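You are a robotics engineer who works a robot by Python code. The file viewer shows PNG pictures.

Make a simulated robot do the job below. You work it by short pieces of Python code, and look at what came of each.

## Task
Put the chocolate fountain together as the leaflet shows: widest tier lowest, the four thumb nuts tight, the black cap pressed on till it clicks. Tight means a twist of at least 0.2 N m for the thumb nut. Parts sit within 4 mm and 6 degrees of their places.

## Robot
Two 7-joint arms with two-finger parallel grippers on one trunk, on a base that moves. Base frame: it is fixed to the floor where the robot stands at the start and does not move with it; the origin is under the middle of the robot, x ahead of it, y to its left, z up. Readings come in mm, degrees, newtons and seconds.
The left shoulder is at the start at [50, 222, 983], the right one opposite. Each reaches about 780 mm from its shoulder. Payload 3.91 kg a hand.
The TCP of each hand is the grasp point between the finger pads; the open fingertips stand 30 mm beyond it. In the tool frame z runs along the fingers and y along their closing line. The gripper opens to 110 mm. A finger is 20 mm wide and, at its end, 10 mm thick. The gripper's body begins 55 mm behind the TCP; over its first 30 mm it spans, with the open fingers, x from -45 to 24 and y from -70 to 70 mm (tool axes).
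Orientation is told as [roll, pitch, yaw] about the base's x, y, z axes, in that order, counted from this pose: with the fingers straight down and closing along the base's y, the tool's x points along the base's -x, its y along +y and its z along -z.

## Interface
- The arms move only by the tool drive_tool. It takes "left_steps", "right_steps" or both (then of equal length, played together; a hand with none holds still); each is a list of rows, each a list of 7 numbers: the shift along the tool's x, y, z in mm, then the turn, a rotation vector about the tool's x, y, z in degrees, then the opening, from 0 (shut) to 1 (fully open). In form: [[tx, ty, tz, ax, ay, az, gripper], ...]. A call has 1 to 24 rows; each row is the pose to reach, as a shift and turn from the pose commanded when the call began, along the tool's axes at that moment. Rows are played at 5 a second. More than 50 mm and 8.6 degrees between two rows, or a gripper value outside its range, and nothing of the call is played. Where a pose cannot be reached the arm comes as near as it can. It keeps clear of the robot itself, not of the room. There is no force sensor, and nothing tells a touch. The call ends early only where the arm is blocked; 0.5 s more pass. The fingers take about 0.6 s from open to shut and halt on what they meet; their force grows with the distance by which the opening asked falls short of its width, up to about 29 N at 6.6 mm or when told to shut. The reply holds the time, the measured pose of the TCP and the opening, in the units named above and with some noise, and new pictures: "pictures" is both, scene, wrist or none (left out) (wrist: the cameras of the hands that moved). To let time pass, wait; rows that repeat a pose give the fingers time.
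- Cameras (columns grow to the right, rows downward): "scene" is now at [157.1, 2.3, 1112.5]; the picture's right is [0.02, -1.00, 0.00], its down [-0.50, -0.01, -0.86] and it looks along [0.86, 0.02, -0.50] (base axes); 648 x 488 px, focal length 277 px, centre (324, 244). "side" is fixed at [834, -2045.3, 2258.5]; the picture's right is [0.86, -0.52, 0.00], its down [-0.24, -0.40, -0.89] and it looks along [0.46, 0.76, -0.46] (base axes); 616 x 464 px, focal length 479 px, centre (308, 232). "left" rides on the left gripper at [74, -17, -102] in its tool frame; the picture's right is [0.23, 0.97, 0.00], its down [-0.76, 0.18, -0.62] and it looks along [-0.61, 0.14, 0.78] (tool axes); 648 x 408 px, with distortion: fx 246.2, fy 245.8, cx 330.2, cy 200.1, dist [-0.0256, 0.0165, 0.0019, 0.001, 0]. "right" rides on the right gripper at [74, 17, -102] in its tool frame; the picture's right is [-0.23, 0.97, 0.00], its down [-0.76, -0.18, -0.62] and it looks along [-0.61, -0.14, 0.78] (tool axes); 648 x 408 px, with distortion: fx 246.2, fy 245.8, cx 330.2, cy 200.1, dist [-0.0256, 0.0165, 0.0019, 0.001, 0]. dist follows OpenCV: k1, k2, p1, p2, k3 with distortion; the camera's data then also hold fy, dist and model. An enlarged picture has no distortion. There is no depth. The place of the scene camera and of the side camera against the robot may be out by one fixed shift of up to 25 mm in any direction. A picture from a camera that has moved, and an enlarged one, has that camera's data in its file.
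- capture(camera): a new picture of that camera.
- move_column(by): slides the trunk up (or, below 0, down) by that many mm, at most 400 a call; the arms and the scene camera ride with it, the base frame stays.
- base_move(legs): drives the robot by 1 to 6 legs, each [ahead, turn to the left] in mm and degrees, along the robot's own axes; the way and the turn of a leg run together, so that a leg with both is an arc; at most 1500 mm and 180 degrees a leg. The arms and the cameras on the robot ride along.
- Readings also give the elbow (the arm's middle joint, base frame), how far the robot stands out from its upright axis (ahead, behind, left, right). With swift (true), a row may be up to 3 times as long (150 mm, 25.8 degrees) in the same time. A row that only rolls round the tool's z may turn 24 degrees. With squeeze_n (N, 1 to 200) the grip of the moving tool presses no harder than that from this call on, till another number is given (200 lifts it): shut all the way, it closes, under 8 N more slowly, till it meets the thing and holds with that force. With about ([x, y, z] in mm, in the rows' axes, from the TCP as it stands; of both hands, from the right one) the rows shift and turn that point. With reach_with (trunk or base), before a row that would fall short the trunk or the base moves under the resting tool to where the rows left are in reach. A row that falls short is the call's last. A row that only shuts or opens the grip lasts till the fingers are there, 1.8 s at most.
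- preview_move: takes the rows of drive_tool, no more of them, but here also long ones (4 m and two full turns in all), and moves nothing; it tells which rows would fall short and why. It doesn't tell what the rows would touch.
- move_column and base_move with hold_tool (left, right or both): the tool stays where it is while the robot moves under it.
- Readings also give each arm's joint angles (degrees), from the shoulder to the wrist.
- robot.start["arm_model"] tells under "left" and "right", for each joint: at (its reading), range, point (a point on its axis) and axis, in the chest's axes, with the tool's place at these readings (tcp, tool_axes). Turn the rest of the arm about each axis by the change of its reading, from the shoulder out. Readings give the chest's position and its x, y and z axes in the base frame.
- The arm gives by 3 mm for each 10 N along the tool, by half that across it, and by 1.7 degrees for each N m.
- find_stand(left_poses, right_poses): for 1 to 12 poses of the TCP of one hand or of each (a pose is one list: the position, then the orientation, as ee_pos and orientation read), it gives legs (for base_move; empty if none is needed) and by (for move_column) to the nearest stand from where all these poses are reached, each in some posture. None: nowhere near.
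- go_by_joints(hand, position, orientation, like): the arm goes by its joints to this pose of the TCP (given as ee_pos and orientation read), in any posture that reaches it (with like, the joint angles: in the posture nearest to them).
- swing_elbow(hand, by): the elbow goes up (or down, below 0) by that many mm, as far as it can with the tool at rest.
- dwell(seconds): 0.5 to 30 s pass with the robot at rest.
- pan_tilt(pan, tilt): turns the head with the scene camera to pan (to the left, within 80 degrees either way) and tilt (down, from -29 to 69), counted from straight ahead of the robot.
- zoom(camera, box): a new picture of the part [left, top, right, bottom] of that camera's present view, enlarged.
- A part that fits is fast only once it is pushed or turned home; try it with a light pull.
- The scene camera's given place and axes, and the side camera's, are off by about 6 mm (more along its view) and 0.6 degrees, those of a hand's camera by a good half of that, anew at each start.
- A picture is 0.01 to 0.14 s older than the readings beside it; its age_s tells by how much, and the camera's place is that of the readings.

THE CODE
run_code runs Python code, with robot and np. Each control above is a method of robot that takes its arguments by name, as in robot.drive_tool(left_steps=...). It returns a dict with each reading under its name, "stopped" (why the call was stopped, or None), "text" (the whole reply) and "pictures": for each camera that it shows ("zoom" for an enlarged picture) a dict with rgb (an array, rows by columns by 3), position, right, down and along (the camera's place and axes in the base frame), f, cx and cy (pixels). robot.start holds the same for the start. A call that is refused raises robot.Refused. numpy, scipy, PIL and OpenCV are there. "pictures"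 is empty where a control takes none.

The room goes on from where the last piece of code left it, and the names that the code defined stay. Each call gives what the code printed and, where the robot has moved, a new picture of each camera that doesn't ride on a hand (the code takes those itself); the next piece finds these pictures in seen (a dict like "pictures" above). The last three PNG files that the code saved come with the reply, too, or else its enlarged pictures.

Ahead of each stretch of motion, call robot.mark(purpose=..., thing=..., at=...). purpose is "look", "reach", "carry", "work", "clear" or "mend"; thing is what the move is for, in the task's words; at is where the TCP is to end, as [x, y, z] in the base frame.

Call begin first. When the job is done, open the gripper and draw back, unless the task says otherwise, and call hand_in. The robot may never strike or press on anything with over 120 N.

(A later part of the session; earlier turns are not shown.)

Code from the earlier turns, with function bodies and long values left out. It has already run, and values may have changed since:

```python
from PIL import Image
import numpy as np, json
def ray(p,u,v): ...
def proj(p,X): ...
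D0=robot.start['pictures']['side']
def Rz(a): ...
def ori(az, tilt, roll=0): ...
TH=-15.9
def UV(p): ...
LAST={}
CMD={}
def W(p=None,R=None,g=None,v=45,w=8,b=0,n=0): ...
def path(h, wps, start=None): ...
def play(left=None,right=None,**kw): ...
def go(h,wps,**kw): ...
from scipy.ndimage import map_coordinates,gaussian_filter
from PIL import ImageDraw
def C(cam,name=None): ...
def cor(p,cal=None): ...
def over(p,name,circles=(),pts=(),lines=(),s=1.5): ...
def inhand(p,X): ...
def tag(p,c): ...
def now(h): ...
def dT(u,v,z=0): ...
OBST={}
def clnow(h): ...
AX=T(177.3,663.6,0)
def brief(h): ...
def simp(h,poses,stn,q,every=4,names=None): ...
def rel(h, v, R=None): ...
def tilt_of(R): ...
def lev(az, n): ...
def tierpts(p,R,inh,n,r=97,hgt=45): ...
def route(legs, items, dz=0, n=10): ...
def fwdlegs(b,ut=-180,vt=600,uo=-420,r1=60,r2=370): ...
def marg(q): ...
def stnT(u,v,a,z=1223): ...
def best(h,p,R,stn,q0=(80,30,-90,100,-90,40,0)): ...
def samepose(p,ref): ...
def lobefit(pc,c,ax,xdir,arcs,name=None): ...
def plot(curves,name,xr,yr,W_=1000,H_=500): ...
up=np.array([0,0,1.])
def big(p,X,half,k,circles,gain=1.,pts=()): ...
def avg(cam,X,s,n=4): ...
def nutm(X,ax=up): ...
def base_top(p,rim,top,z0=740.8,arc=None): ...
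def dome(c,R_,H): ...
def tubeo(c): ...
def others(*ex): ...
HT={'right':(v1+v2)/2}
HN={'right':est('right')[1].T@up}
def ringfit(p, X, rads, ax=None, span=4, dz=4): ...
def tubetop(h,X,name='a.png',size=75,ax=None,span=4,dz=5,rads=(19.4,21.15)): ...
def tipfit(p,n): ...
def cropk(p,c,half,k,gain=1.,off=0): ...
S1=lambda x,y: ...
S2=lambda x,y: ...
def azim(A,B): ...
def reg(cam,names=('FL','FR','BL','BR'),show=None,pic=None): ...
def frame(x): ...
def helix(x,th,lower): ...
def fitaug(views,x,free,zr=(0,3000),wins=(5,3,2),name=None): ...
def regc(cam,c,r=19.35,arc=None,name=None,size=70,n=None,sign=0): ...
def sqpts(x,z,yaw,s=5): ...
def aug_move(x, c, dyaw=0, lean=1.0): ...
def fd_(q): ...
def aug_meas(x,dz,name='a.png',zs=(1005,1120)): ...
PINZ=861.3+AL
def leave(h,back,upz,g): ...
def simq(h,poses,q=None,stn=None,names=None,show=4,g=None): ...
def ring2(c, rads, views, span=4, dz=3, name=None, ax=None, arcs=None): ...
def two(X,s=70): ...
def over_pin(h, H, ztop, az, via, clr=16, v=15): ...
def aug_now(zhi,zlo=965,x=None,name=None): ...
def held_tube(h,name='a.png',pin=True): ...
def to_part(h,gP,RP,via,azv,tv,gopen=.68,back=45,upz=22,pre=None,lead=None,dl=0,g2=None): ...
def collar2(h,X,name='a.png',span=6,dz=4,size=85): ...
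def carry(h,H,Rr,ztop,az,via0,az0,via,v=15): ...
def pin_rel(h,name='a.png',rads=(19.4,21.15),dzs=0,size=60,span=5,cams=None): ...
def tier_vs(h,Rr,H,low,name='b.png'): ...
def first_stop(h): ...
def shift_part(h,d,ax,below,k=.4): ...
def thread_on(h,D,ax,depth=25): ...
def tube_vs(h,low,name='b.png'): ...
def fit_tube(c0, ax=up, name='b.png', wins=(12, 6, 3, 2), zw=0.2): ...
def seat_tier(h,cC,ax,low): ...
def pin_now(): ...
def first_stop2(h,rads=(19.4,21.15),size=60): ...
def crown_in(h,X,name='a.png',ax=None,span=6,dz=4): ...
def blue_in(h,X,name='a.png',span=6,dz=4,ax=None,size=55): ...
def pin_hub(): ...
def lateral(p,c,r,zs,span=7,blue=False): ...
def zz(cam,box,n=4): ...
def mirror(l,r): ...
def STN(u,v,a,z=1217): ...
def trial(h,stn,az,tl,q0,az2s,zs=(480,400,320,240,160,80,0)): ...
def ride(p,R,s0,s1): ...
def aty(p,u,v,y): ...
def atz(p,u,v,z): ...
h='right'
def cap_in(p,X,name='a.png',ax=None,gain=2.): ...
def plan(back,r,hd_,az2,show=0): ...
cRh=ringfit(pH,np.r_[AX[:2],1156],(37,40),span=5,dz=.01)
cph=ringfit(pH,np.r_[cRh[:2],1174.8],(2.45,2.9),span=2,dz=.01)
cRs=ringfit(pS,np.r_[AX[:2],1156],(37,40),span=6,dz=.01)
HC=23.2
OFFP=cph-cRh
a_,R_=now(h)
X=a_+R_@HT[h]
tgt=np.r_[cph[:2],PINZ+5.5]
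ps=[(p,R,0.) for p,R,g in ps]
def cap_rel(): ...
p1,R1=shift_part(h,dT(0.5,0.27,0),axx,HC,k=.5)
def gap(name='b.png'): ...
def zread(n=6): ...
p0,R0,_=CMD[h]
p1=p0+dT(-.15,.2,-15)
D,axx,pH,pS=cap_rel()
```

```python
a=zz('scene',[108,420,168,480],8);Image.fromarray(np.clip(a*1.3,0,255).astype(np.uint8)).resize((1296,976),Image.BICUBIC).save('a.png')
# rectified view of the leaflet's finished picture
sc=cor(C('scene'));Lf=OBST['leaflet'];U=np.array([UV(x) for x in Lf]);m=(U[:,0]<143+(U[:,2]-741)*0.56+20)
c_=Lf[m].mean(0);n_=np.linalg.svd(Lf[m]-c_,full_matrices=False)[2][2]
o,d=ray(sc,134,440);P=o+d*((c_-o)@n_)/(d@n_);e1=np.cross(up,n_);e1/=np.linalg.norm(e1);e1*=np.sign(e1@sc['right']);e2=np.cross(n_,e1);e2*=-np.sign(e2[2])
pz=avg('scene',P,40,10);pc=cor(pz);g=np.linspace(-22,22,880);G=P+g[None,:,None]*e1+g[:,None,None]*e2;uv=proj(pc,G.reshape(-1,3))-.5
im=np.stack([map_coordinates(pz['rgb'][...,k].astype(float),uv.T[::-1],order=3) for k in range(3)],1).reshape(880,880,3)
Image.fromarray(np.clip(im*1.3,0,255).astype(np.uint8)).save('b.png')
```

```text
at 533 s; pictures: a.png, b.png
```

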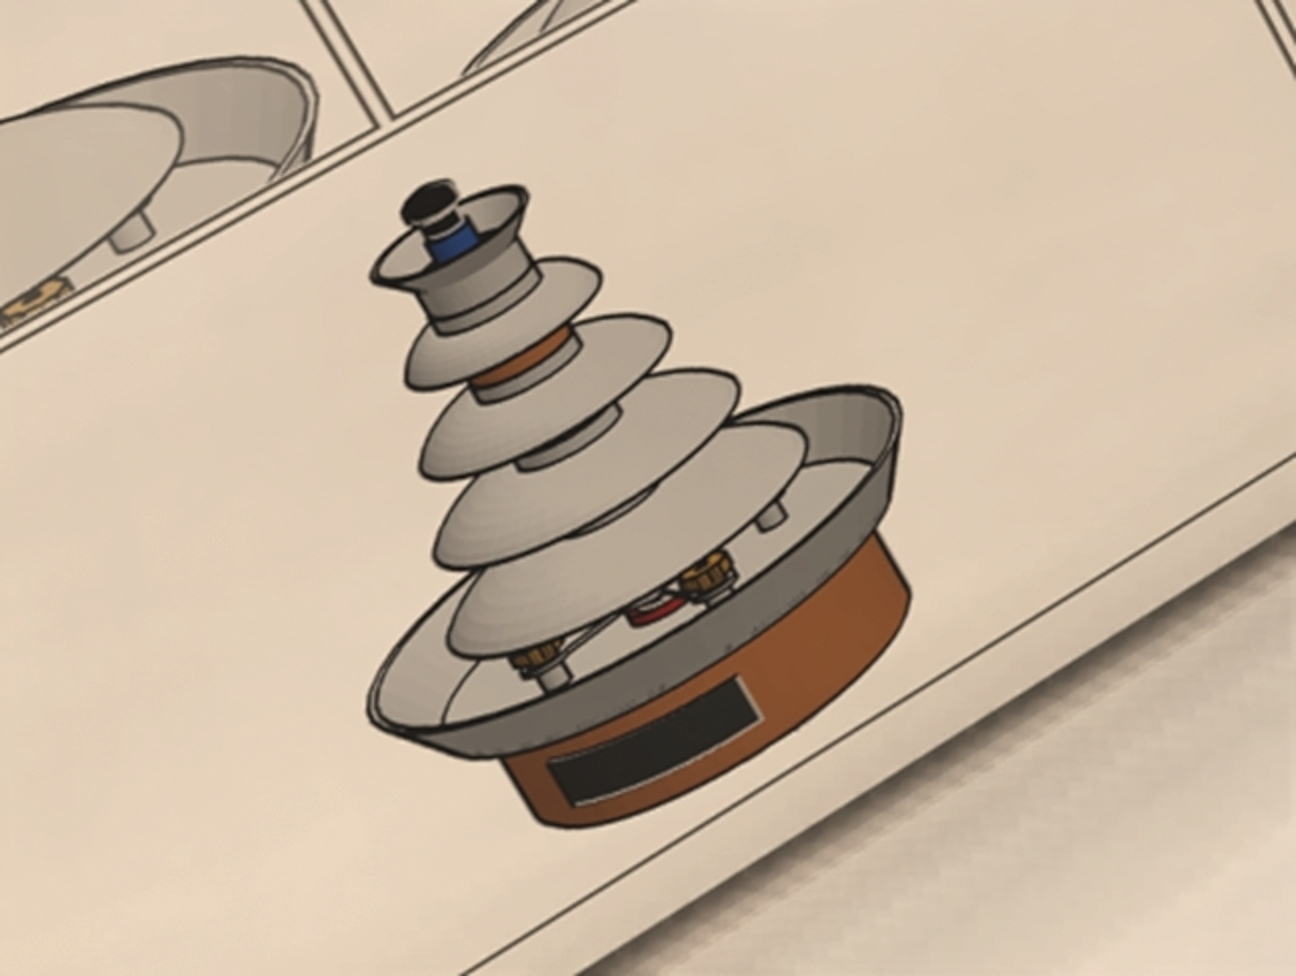

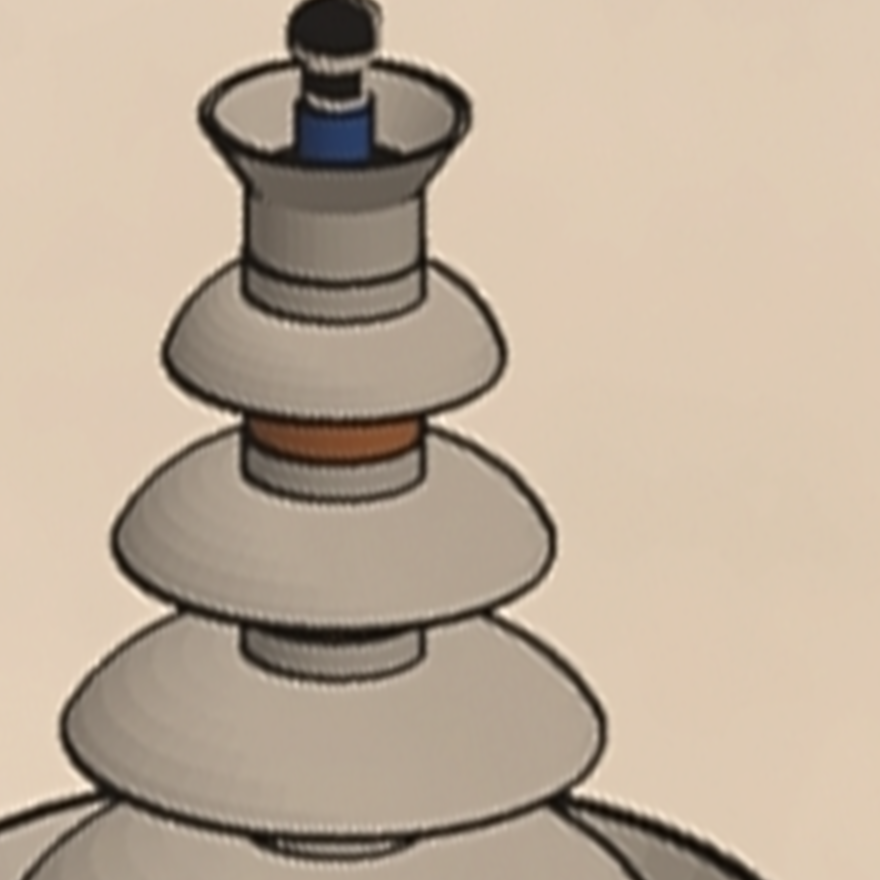

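```python
P2=P+e1*(335/20-22)+e2*(90/20-22)
pz=avg('scene',P2,30,16);pc=cor(pz);g=np.linspace(-9,9,900);G=P2+g[None,:,None]*e1+g[:,None,None]*e2;uv=proj(pc,G.reshape(-1,3))-.5
im=np.stack([map_coordinates(pz['rgb'][...,k].astype(float),uv.T[::-1],order=3) for k in range(3)],1).reshape(900,900,3)
I=Image.fromarray(np.clip(im*1.3,0,255).astype(np.uint8));d=ImageDraw.Draw(I)
sx=3.36*2.5;sv=3.08*2.5;se=np.sqrt(sx**2-sv**2);x0,y0=450,450+25*2.5
for r_,z in((40,1156),(10.93,1160),(9,1162.8),(13,1177.5),(13,1186),(27,1112)):
    for t in np.linspace(0,2*np.pi,40,endpoint=False):
        x,y=x0+r_*sx*np.cos(t),y0-(z-1156)*sv+r_*se*np.sin(t);d.ellipse([x-2,y-2,x+2,y+2],fill=(0,255,0))
I.save('a.png')
```

```text
at 533 s; pictures: a.png
```

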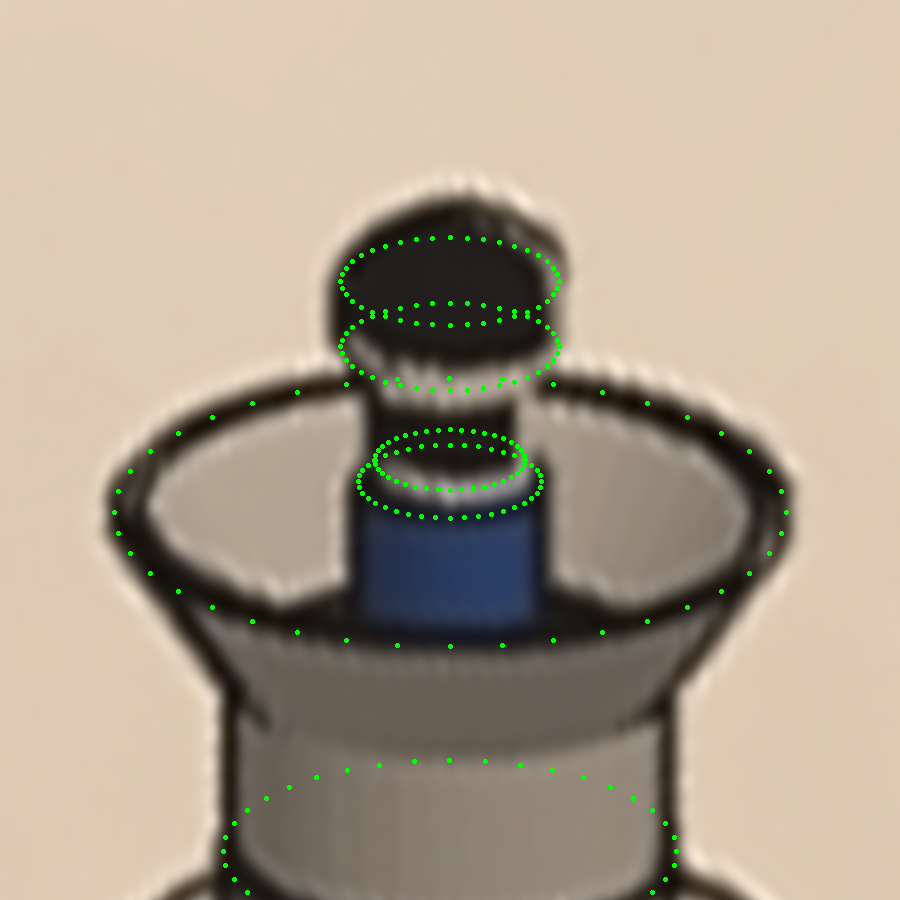

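```python
BOXH=None
def augpic(n=16):
    global BOXH
    if BOXH is None:
        p=cor(C(h));u,v=proj(p,np.r_[cRh[:2],1128])[0];BOXH=[int(u-54),int(v-38),int(u+54),int(v+30)]
    zs=[robot.zoom(camera=h,box=BOXH)['pictures']['zoom'] for i in range(n)]
    p=tag(zs[0],h);p['f64']=np.mean([z['rgb'] for z in zs],0);return p
A0=augpic()
def showg(im,g=.45,m=110): return (np.clip(im/m,0,1)**g*255).astype(np.uint8)
Image.fromarray(showg(A0['f64'])).resize((1296,816),Image.BICUBIC).save('a.png')
sd=avg('side',np.r_[AX[:2],870],70,10);Image.fromarray(showg(sd['rgb'].astype(float),.7,220)).resize((1232,928),Image.BICUBIC).save('b.png')
```

```text
at 533 s; pictures: a.png, b.png
```

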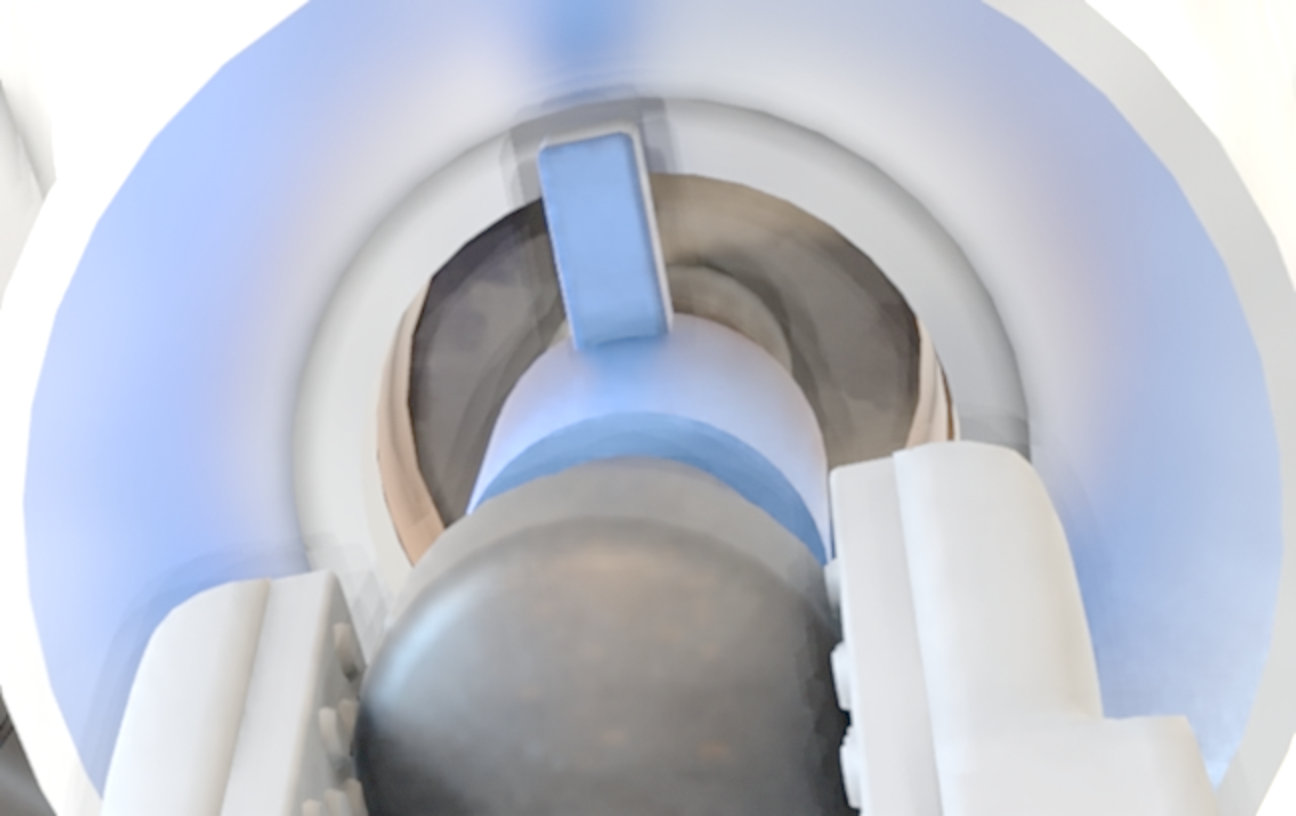

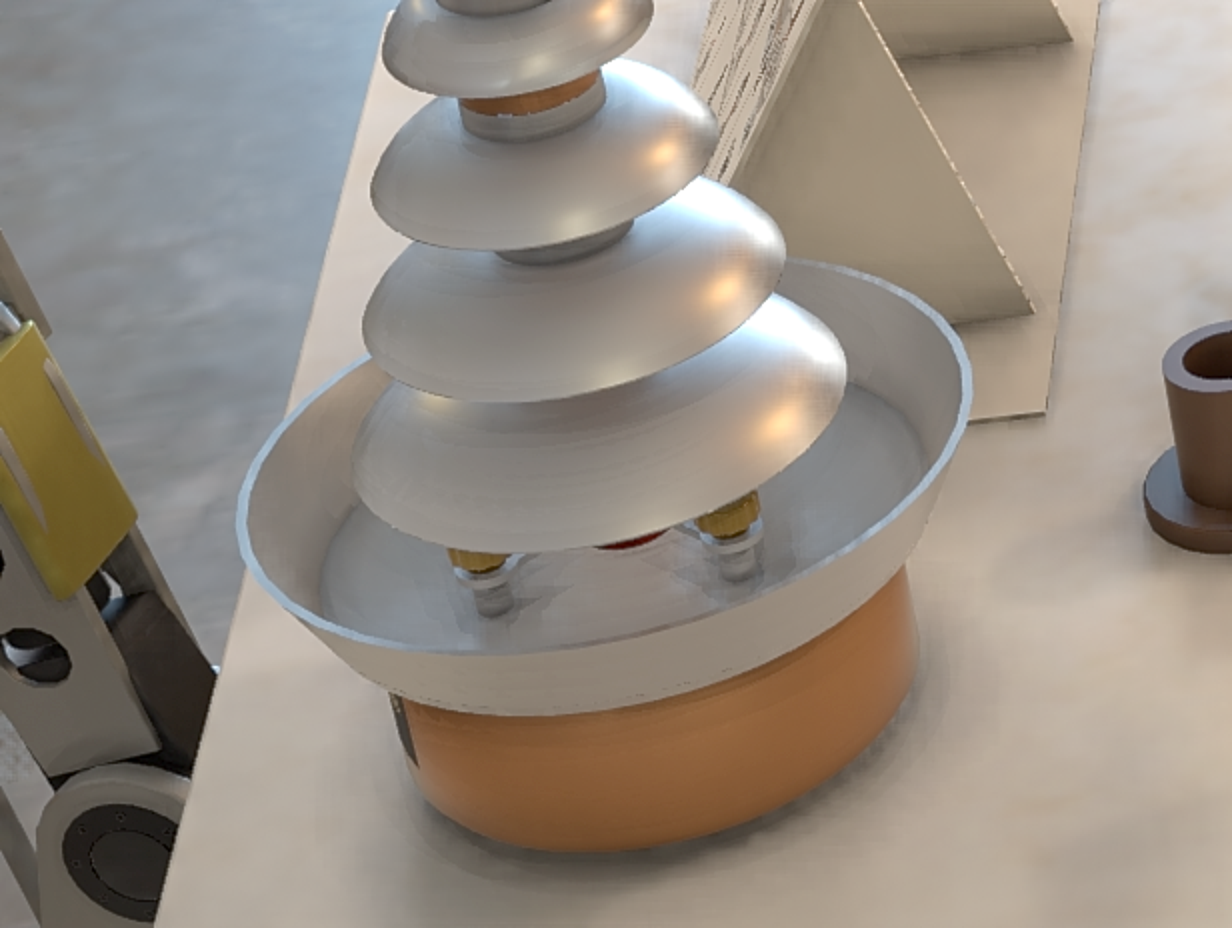

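```python
ppress=CMD[h][0].copy();pn=ppress+[0,0,9.0]
robot.mark(purpose='work',thing='black cap',at=[float(x) for x in pn+[0,0,2.5]])
r=go(h,[W(pn,v=4.5),W(pn+[0,0,2.6],v=1.3)]);brief(h);print(LAST['right_width'])
t_c=zread();z_c=gap()
A1=augpic()
Image.fromarray(np.vstack([showg(A0['f64'])[40:300,130:530],showg(A1['f64'])[40:300,130:530]])).resize((1000,1300),Image.BICUBIC).save('a.png')
```

```text
right q [106.8, 34.9, -80.1, 88.7, -77.6, 99.7, 10.2] dev [-1.3  0.1  1.5] [0.9 0.2 0.4] twist [ 0.15  0.02 -0.2 ] [-0.  -0.1  0.1] chest [679.6, 510.3, 1217.3] t 533.9
24.6
  tcp z 1208.7 minus aim 1.5
  foot z by scene 1166.2 rim [ 177.5  663.2 1156.8]
at 534 s; pictures: scene, side, b.png, a.png
```

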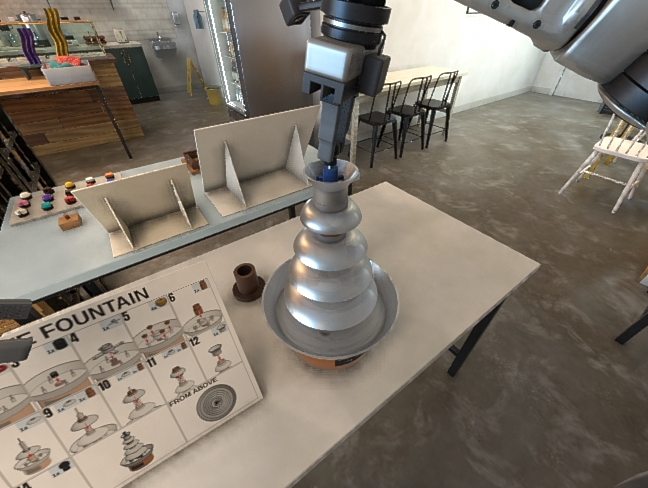

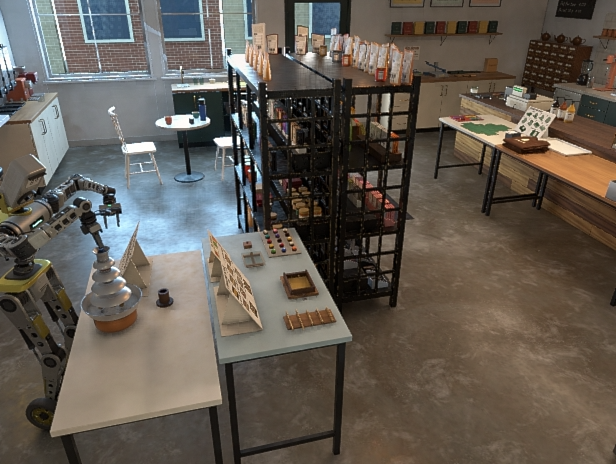

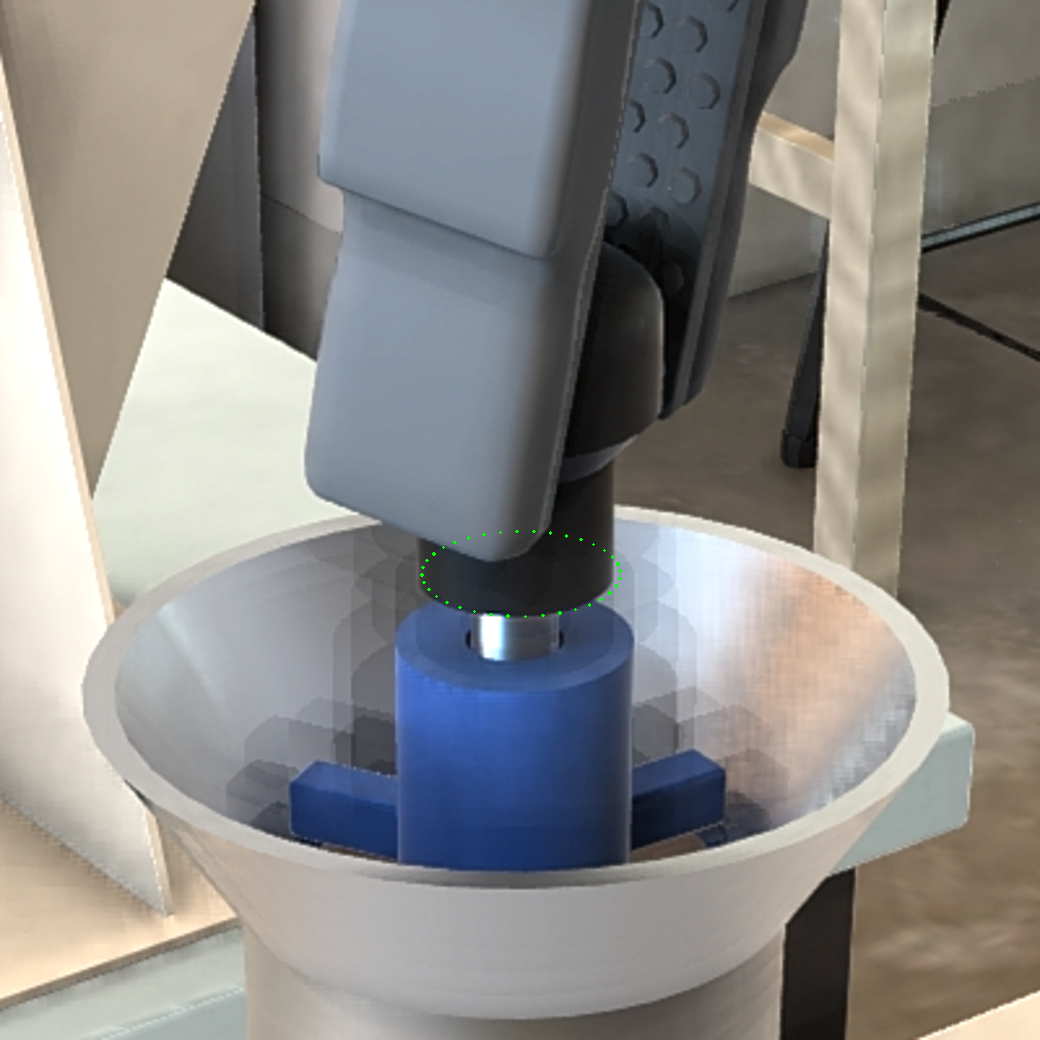

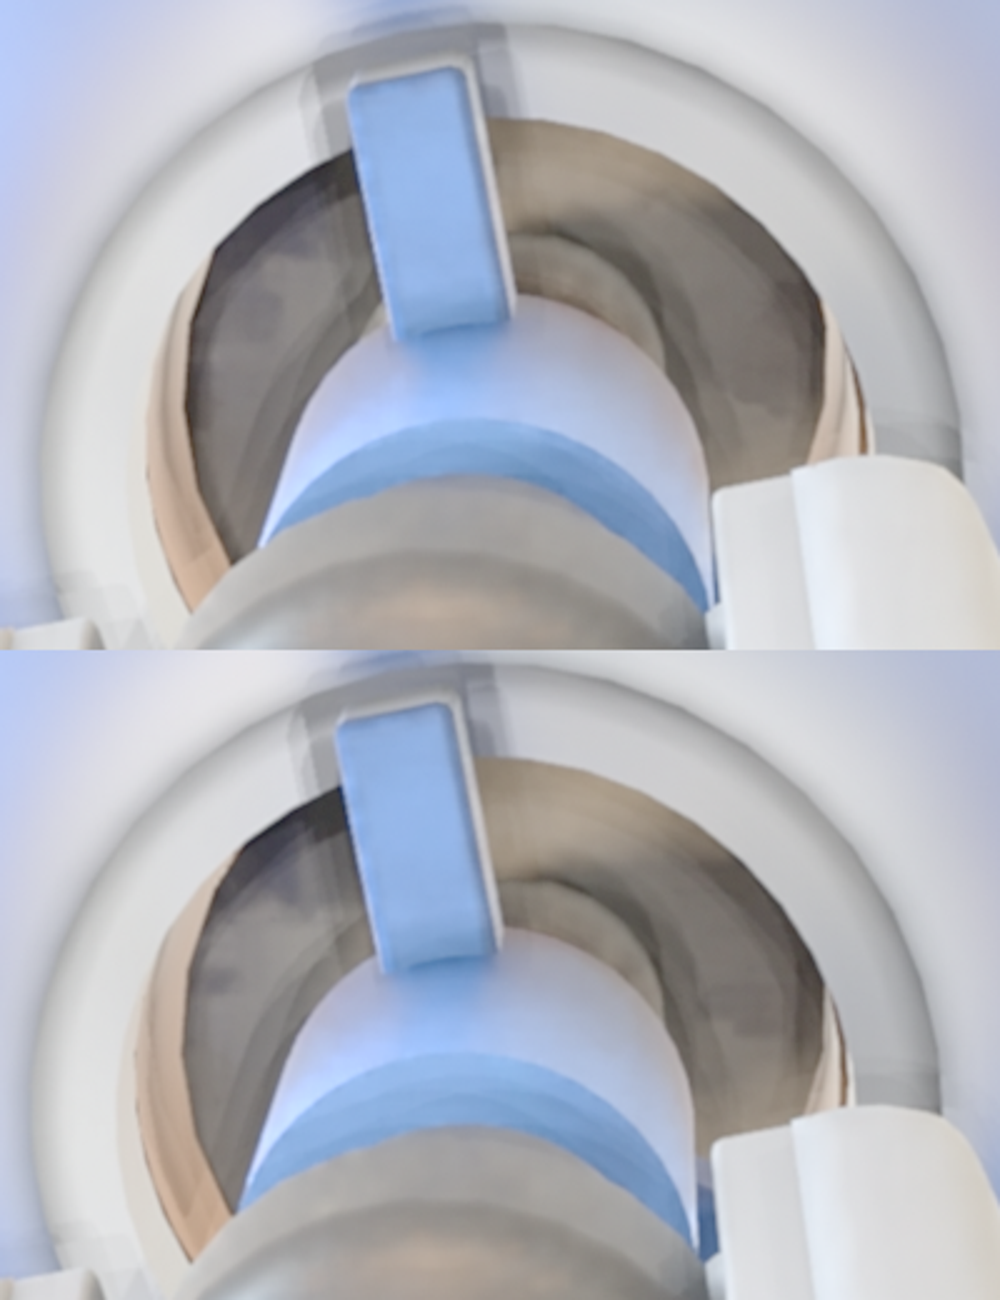

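```python
p0,R0,_=CMD[h];p1=pn-[0,0,3.5]
robot.mark(purpose='work',thing='black cap',at=[float(x) for x in pn])
r=go(h,[W(p1,v=2.2)]);brief(h);print(LAST['right_width'])
t_d=zread();z_d=gap()
A2=augpic()
Image.fromarray(np.vstack([showg(A0['f64'])[40:300,130:530],showg(A2['f64'])[40:300,130:530]])).resize((1000,1300),Image.BICUBIC).save('a.png')
```

```text
right q [106.5, 35.1, -80.1, 89.5, -78.0, 99.2, 10.6] dev [-0.6  1.1  3.5] [-0.4 -0.1  3. ] twist [-0.09 -0.26 -0.08] [-0.1 -0.1 -0. ] chest [679.3, 510.5, 1217.5] t 535.0
24.6
  tcp z 1204.6 minus aim 3.5
  foot z by scene 1158.8 rim [ 177.5  663.2 1156.8]
at 535 s; pictures: scene, side, b.png, a.png
```

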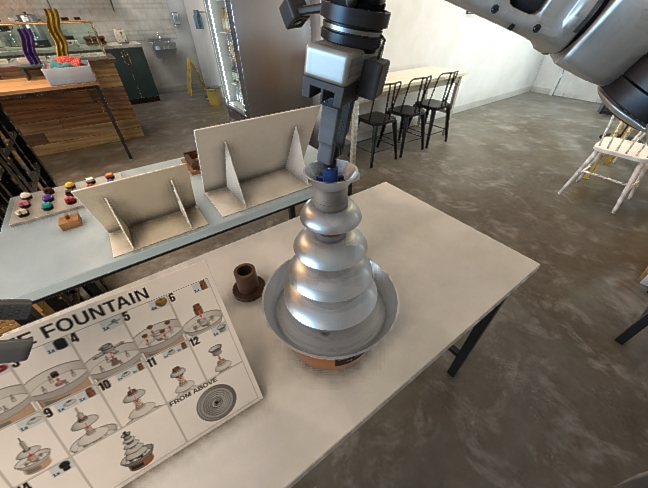

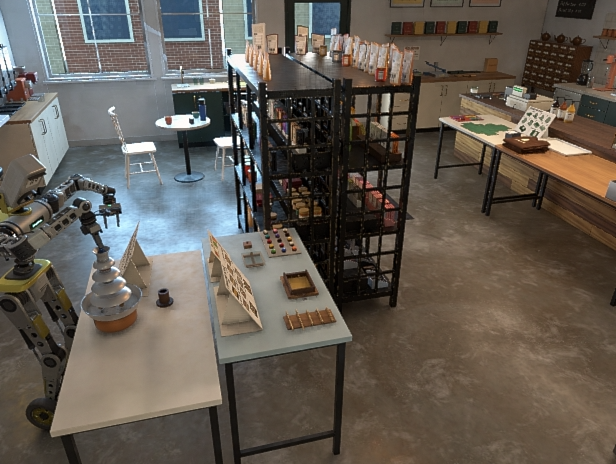

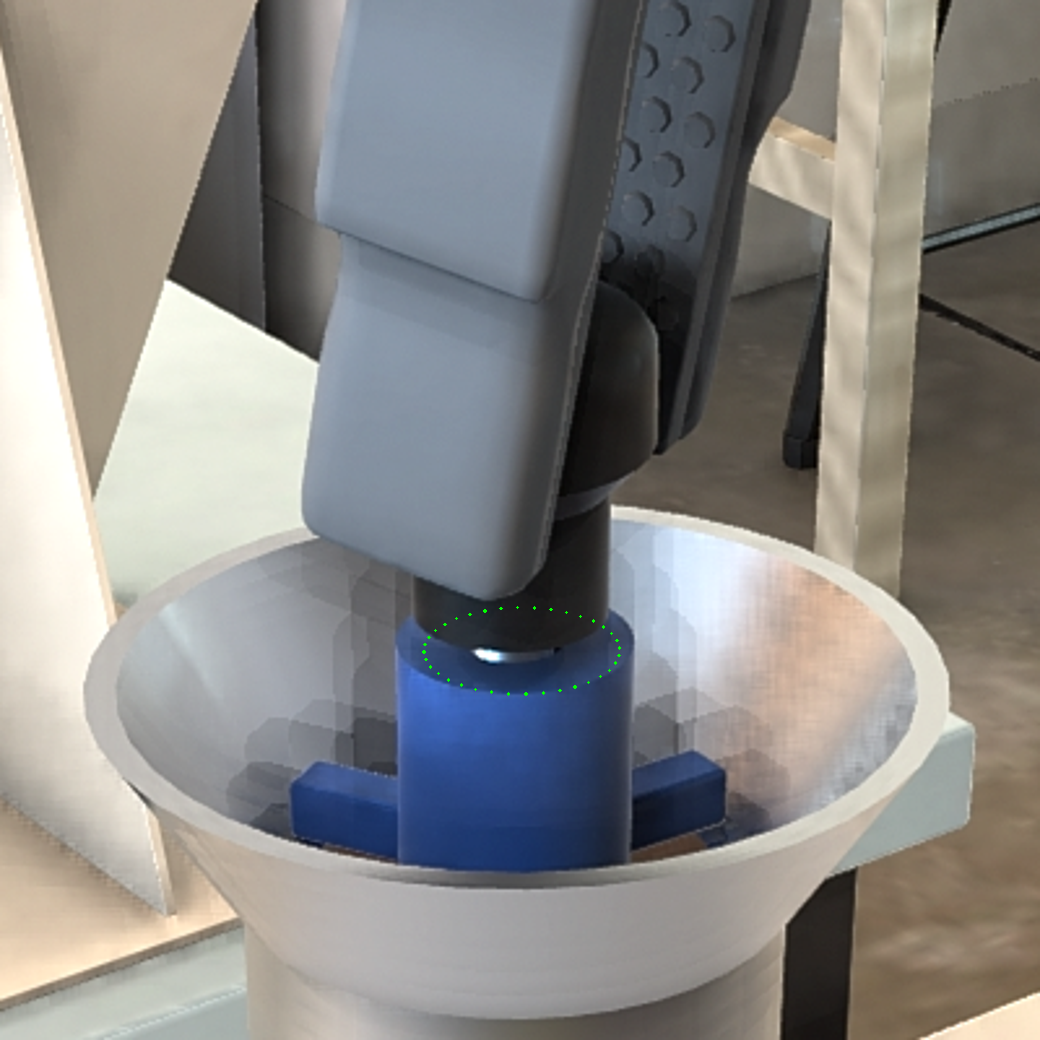

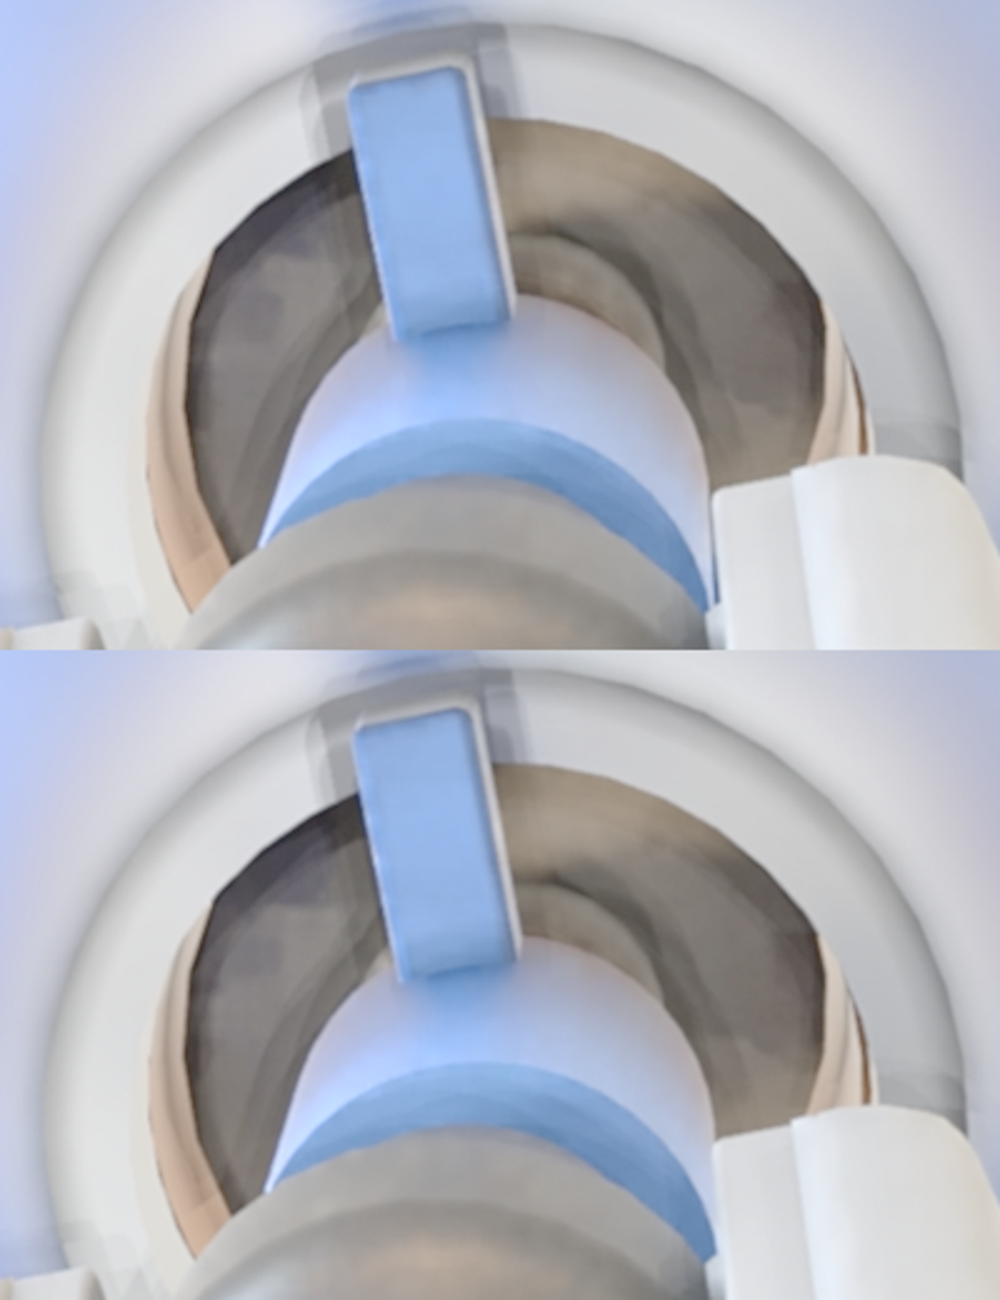

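```python
def edgex(im,y,x0,x1,sg):
    g=gaussian_filter(np.log(im.mean(2)+3),(1.2,.8));d=sg*np.gradient(g[y]);i=x0+np.argmax(d[x0:x1]);a,b_,c=d[i-1:i+2];return i+.5*(a-c)/(a-2*b_+c)
for nm,A in(('pressed',A0),('pulled',A1),('set back',A2)):
    im=A['f64'];ys=range(188,208,3)
    fl=np.mean([edgex(im,y,200,216,-1) for y in ys]);fr=np.mean([edgex(im,y,452,463,1) for y in ys])
    cR=ringfit(A,np.r_[cRh[:2],1156],(37,40),span=3,dz=4);print(nm,'flight edges',round(fl,2),round(fr,2),'width',round(fr-fl,2),'crown rim in hand',inhand(A,cR).round(1))
```

```text
pressed flight edges 203.64 458.92 width 255.29 crown rim in hand [-4.   0.4 49.2]
pulled flight edges 202.62 458.44 width 255.81 crown rim in hand [-4.3 -0.7 51.6]
set back flight edges 203.52 458.82 width 255.3 crown rim in hand [-4.1  0.6 49.5]
at 535 s; pictures: none, as the robot has not moved
```

```python
p0,R0,_=CMD[h];pr=p0+[0,0,3];pe=pr+dT(-130,-70,60)
ps=[(pr,R0,.34),(pr,R0,.42)]+path(h,[W(pr+dT(-6,-4,35),R0,.5,v=16,b=1),W(pe,ori(TH+38,28,180),.7,v=32)],start=(pr,R0,.42))
simq(h,ps,show=0,names=others('aug'))
robot.mark(purpose='clear',thing='black cap',at=[float(x) for x in pe])
r=play(right=ps);brief(h);clnow(h);clnow('left')
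pS=avg('scene',np.r_[cRs[:2],1170],50,6);Image.fromarray(np.clip(pS['rgb']*1.4,0,255).astype(np.uint8)).resize((1296,976),Image.BICUBIC).save('a.png')
pS2=avg('scene',np.r_[AX[:2],1000],270,4);Image.fromarray(np.clip(pS2['rgb']*1.2,0,255).astype(np.uint8)).resize((1296,976),Image.BICUBIC).save('b.png')
sd=avg('side',np.r_[AX[:2],980],210,8);Image.fromarray(np.clip(sd['rgb']*1.2,0,255).astype(np.uint8)).resize((1232,928),Image.BICUBIC).save('c.png')
```

```text
n 9 end [107  68 -65 112 -64  96  -3] el [-229.  416. 1264.] err 0 step 7.0 margin 12.0 min j6 96.0 clear (19, 'crownon', 'f1', 0)
  right q [106.6, 68.1, -64.5, 111.9, -64.3, 96.1, -2.6] dev [ 0.1 -1.5 -0.5] [ 1.1 -1.7  0.5] twist [ 0.05 -0.3  -0.25] [-0.1 -0.5 -0.1] chest [679.5, 510.3, 1217.4] t 537.9
right clearance (125, 'crownon', 'f1')
left clearance (102, 'leaflet', 'f2')
at 538 s; pictures: scene, side, a.png, b.png, c.png
```

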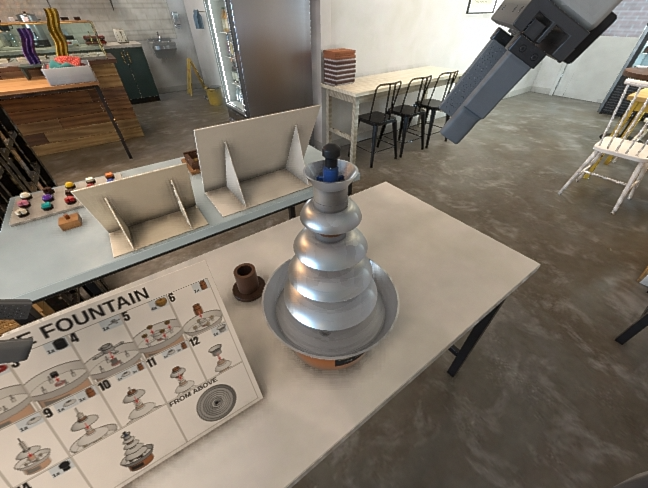

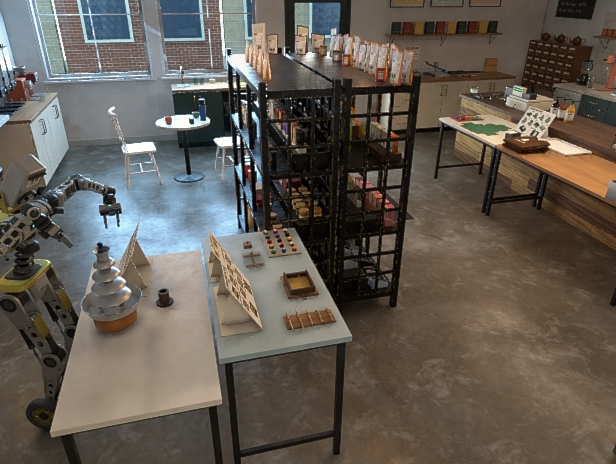

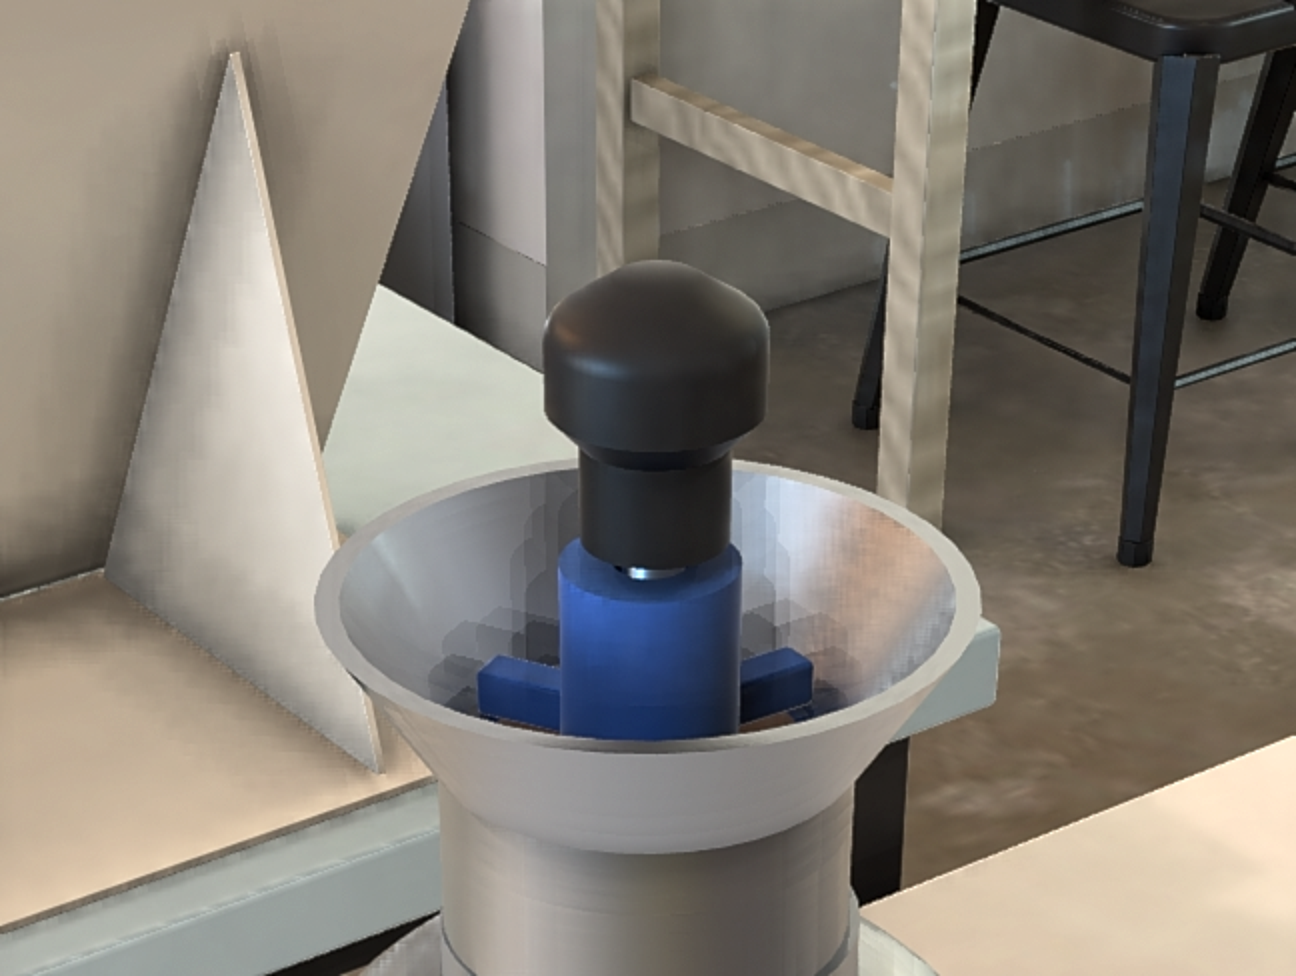

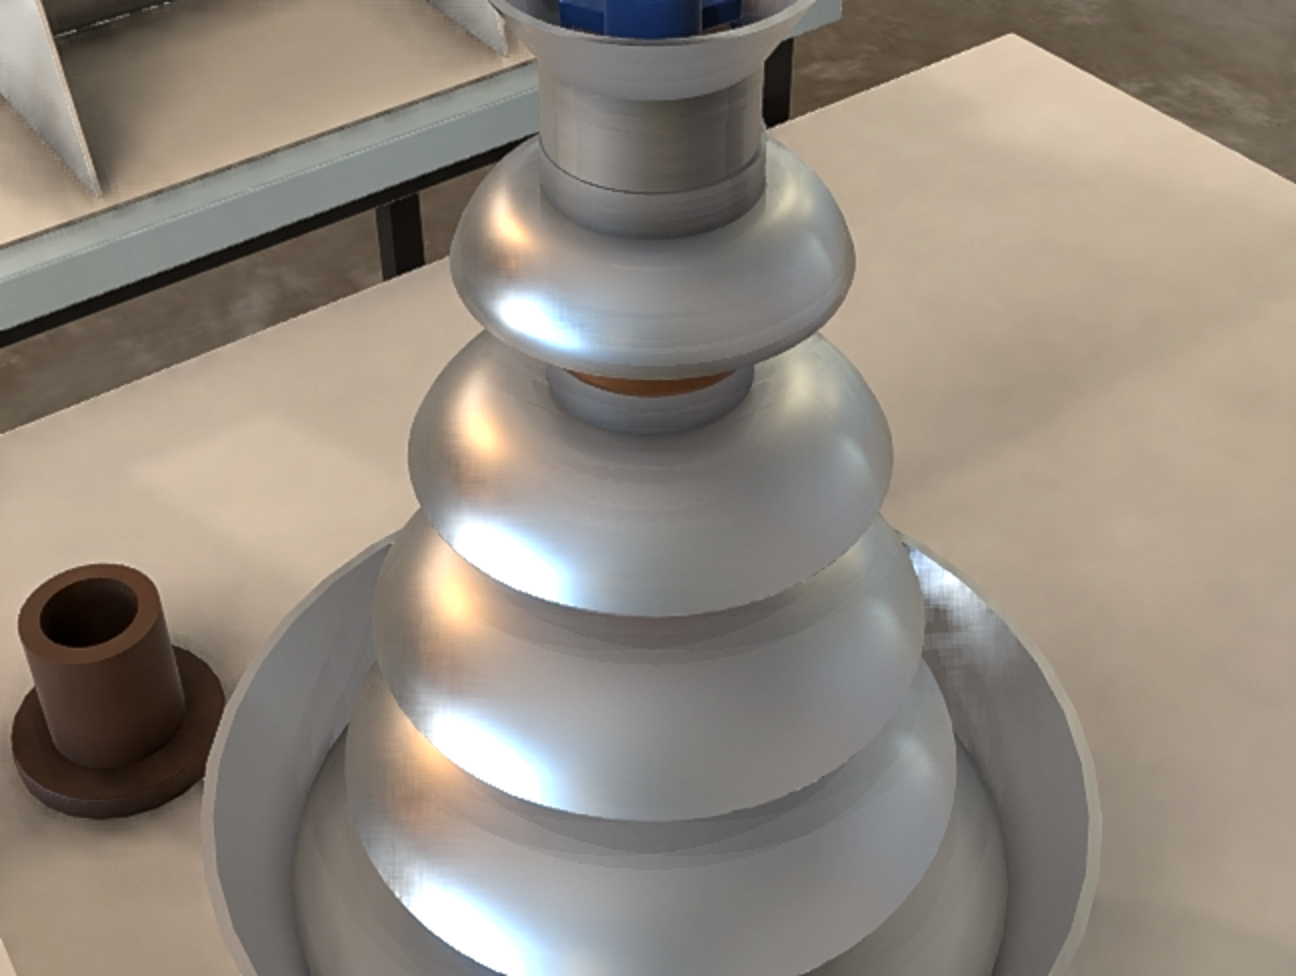

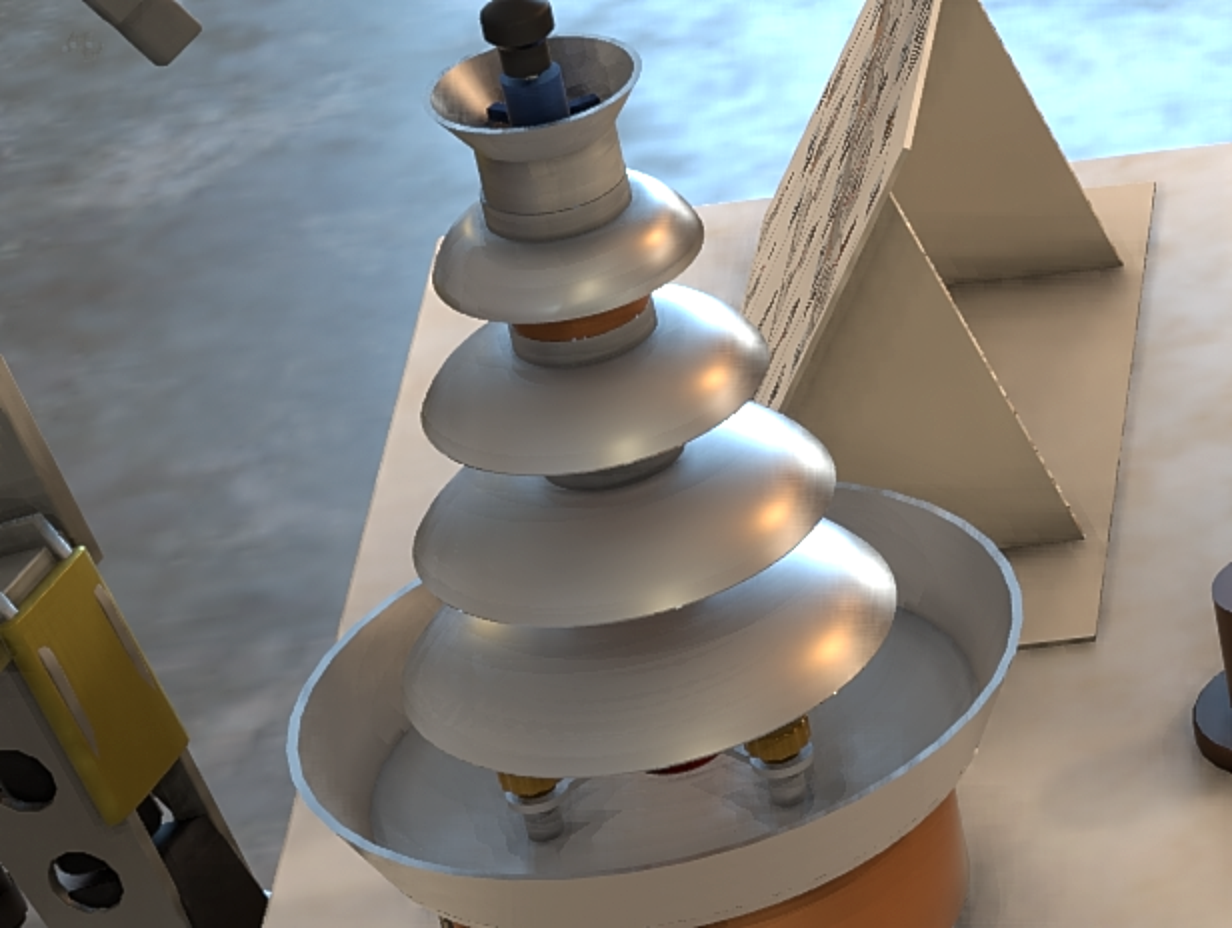

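```python
now_=np.mean([robot.capture(camera='side')['pictures']['side']['rgb'] for i in range(4)],0).astype(np.uint8)
cr=lambda a:np.array(Image.fromarray(a[200:464,30:370]).resize((850,660),Image.BICUBIC))
Image.fromarray(np.hstack([cr(D0['rgb']),cr(now_)])).save('a.png')
p=avg('scene',np.r_[AX[:2],1030],330,4);off=cRs-cRh
cs=[(np.r_[AX[:2],z]+off*[0,0,1],r_) for z,r_ in((894,95),(955,80),(1016,65),(1077,50),(1156,40),(1162.8,9))]
over(p,'b.png',circles=cs,s=1.8)
print(LAST['left_width'],LAST['right_width'])
```

```text
49.8 77.3
at 538 s; pictures: a.png, b.png
```

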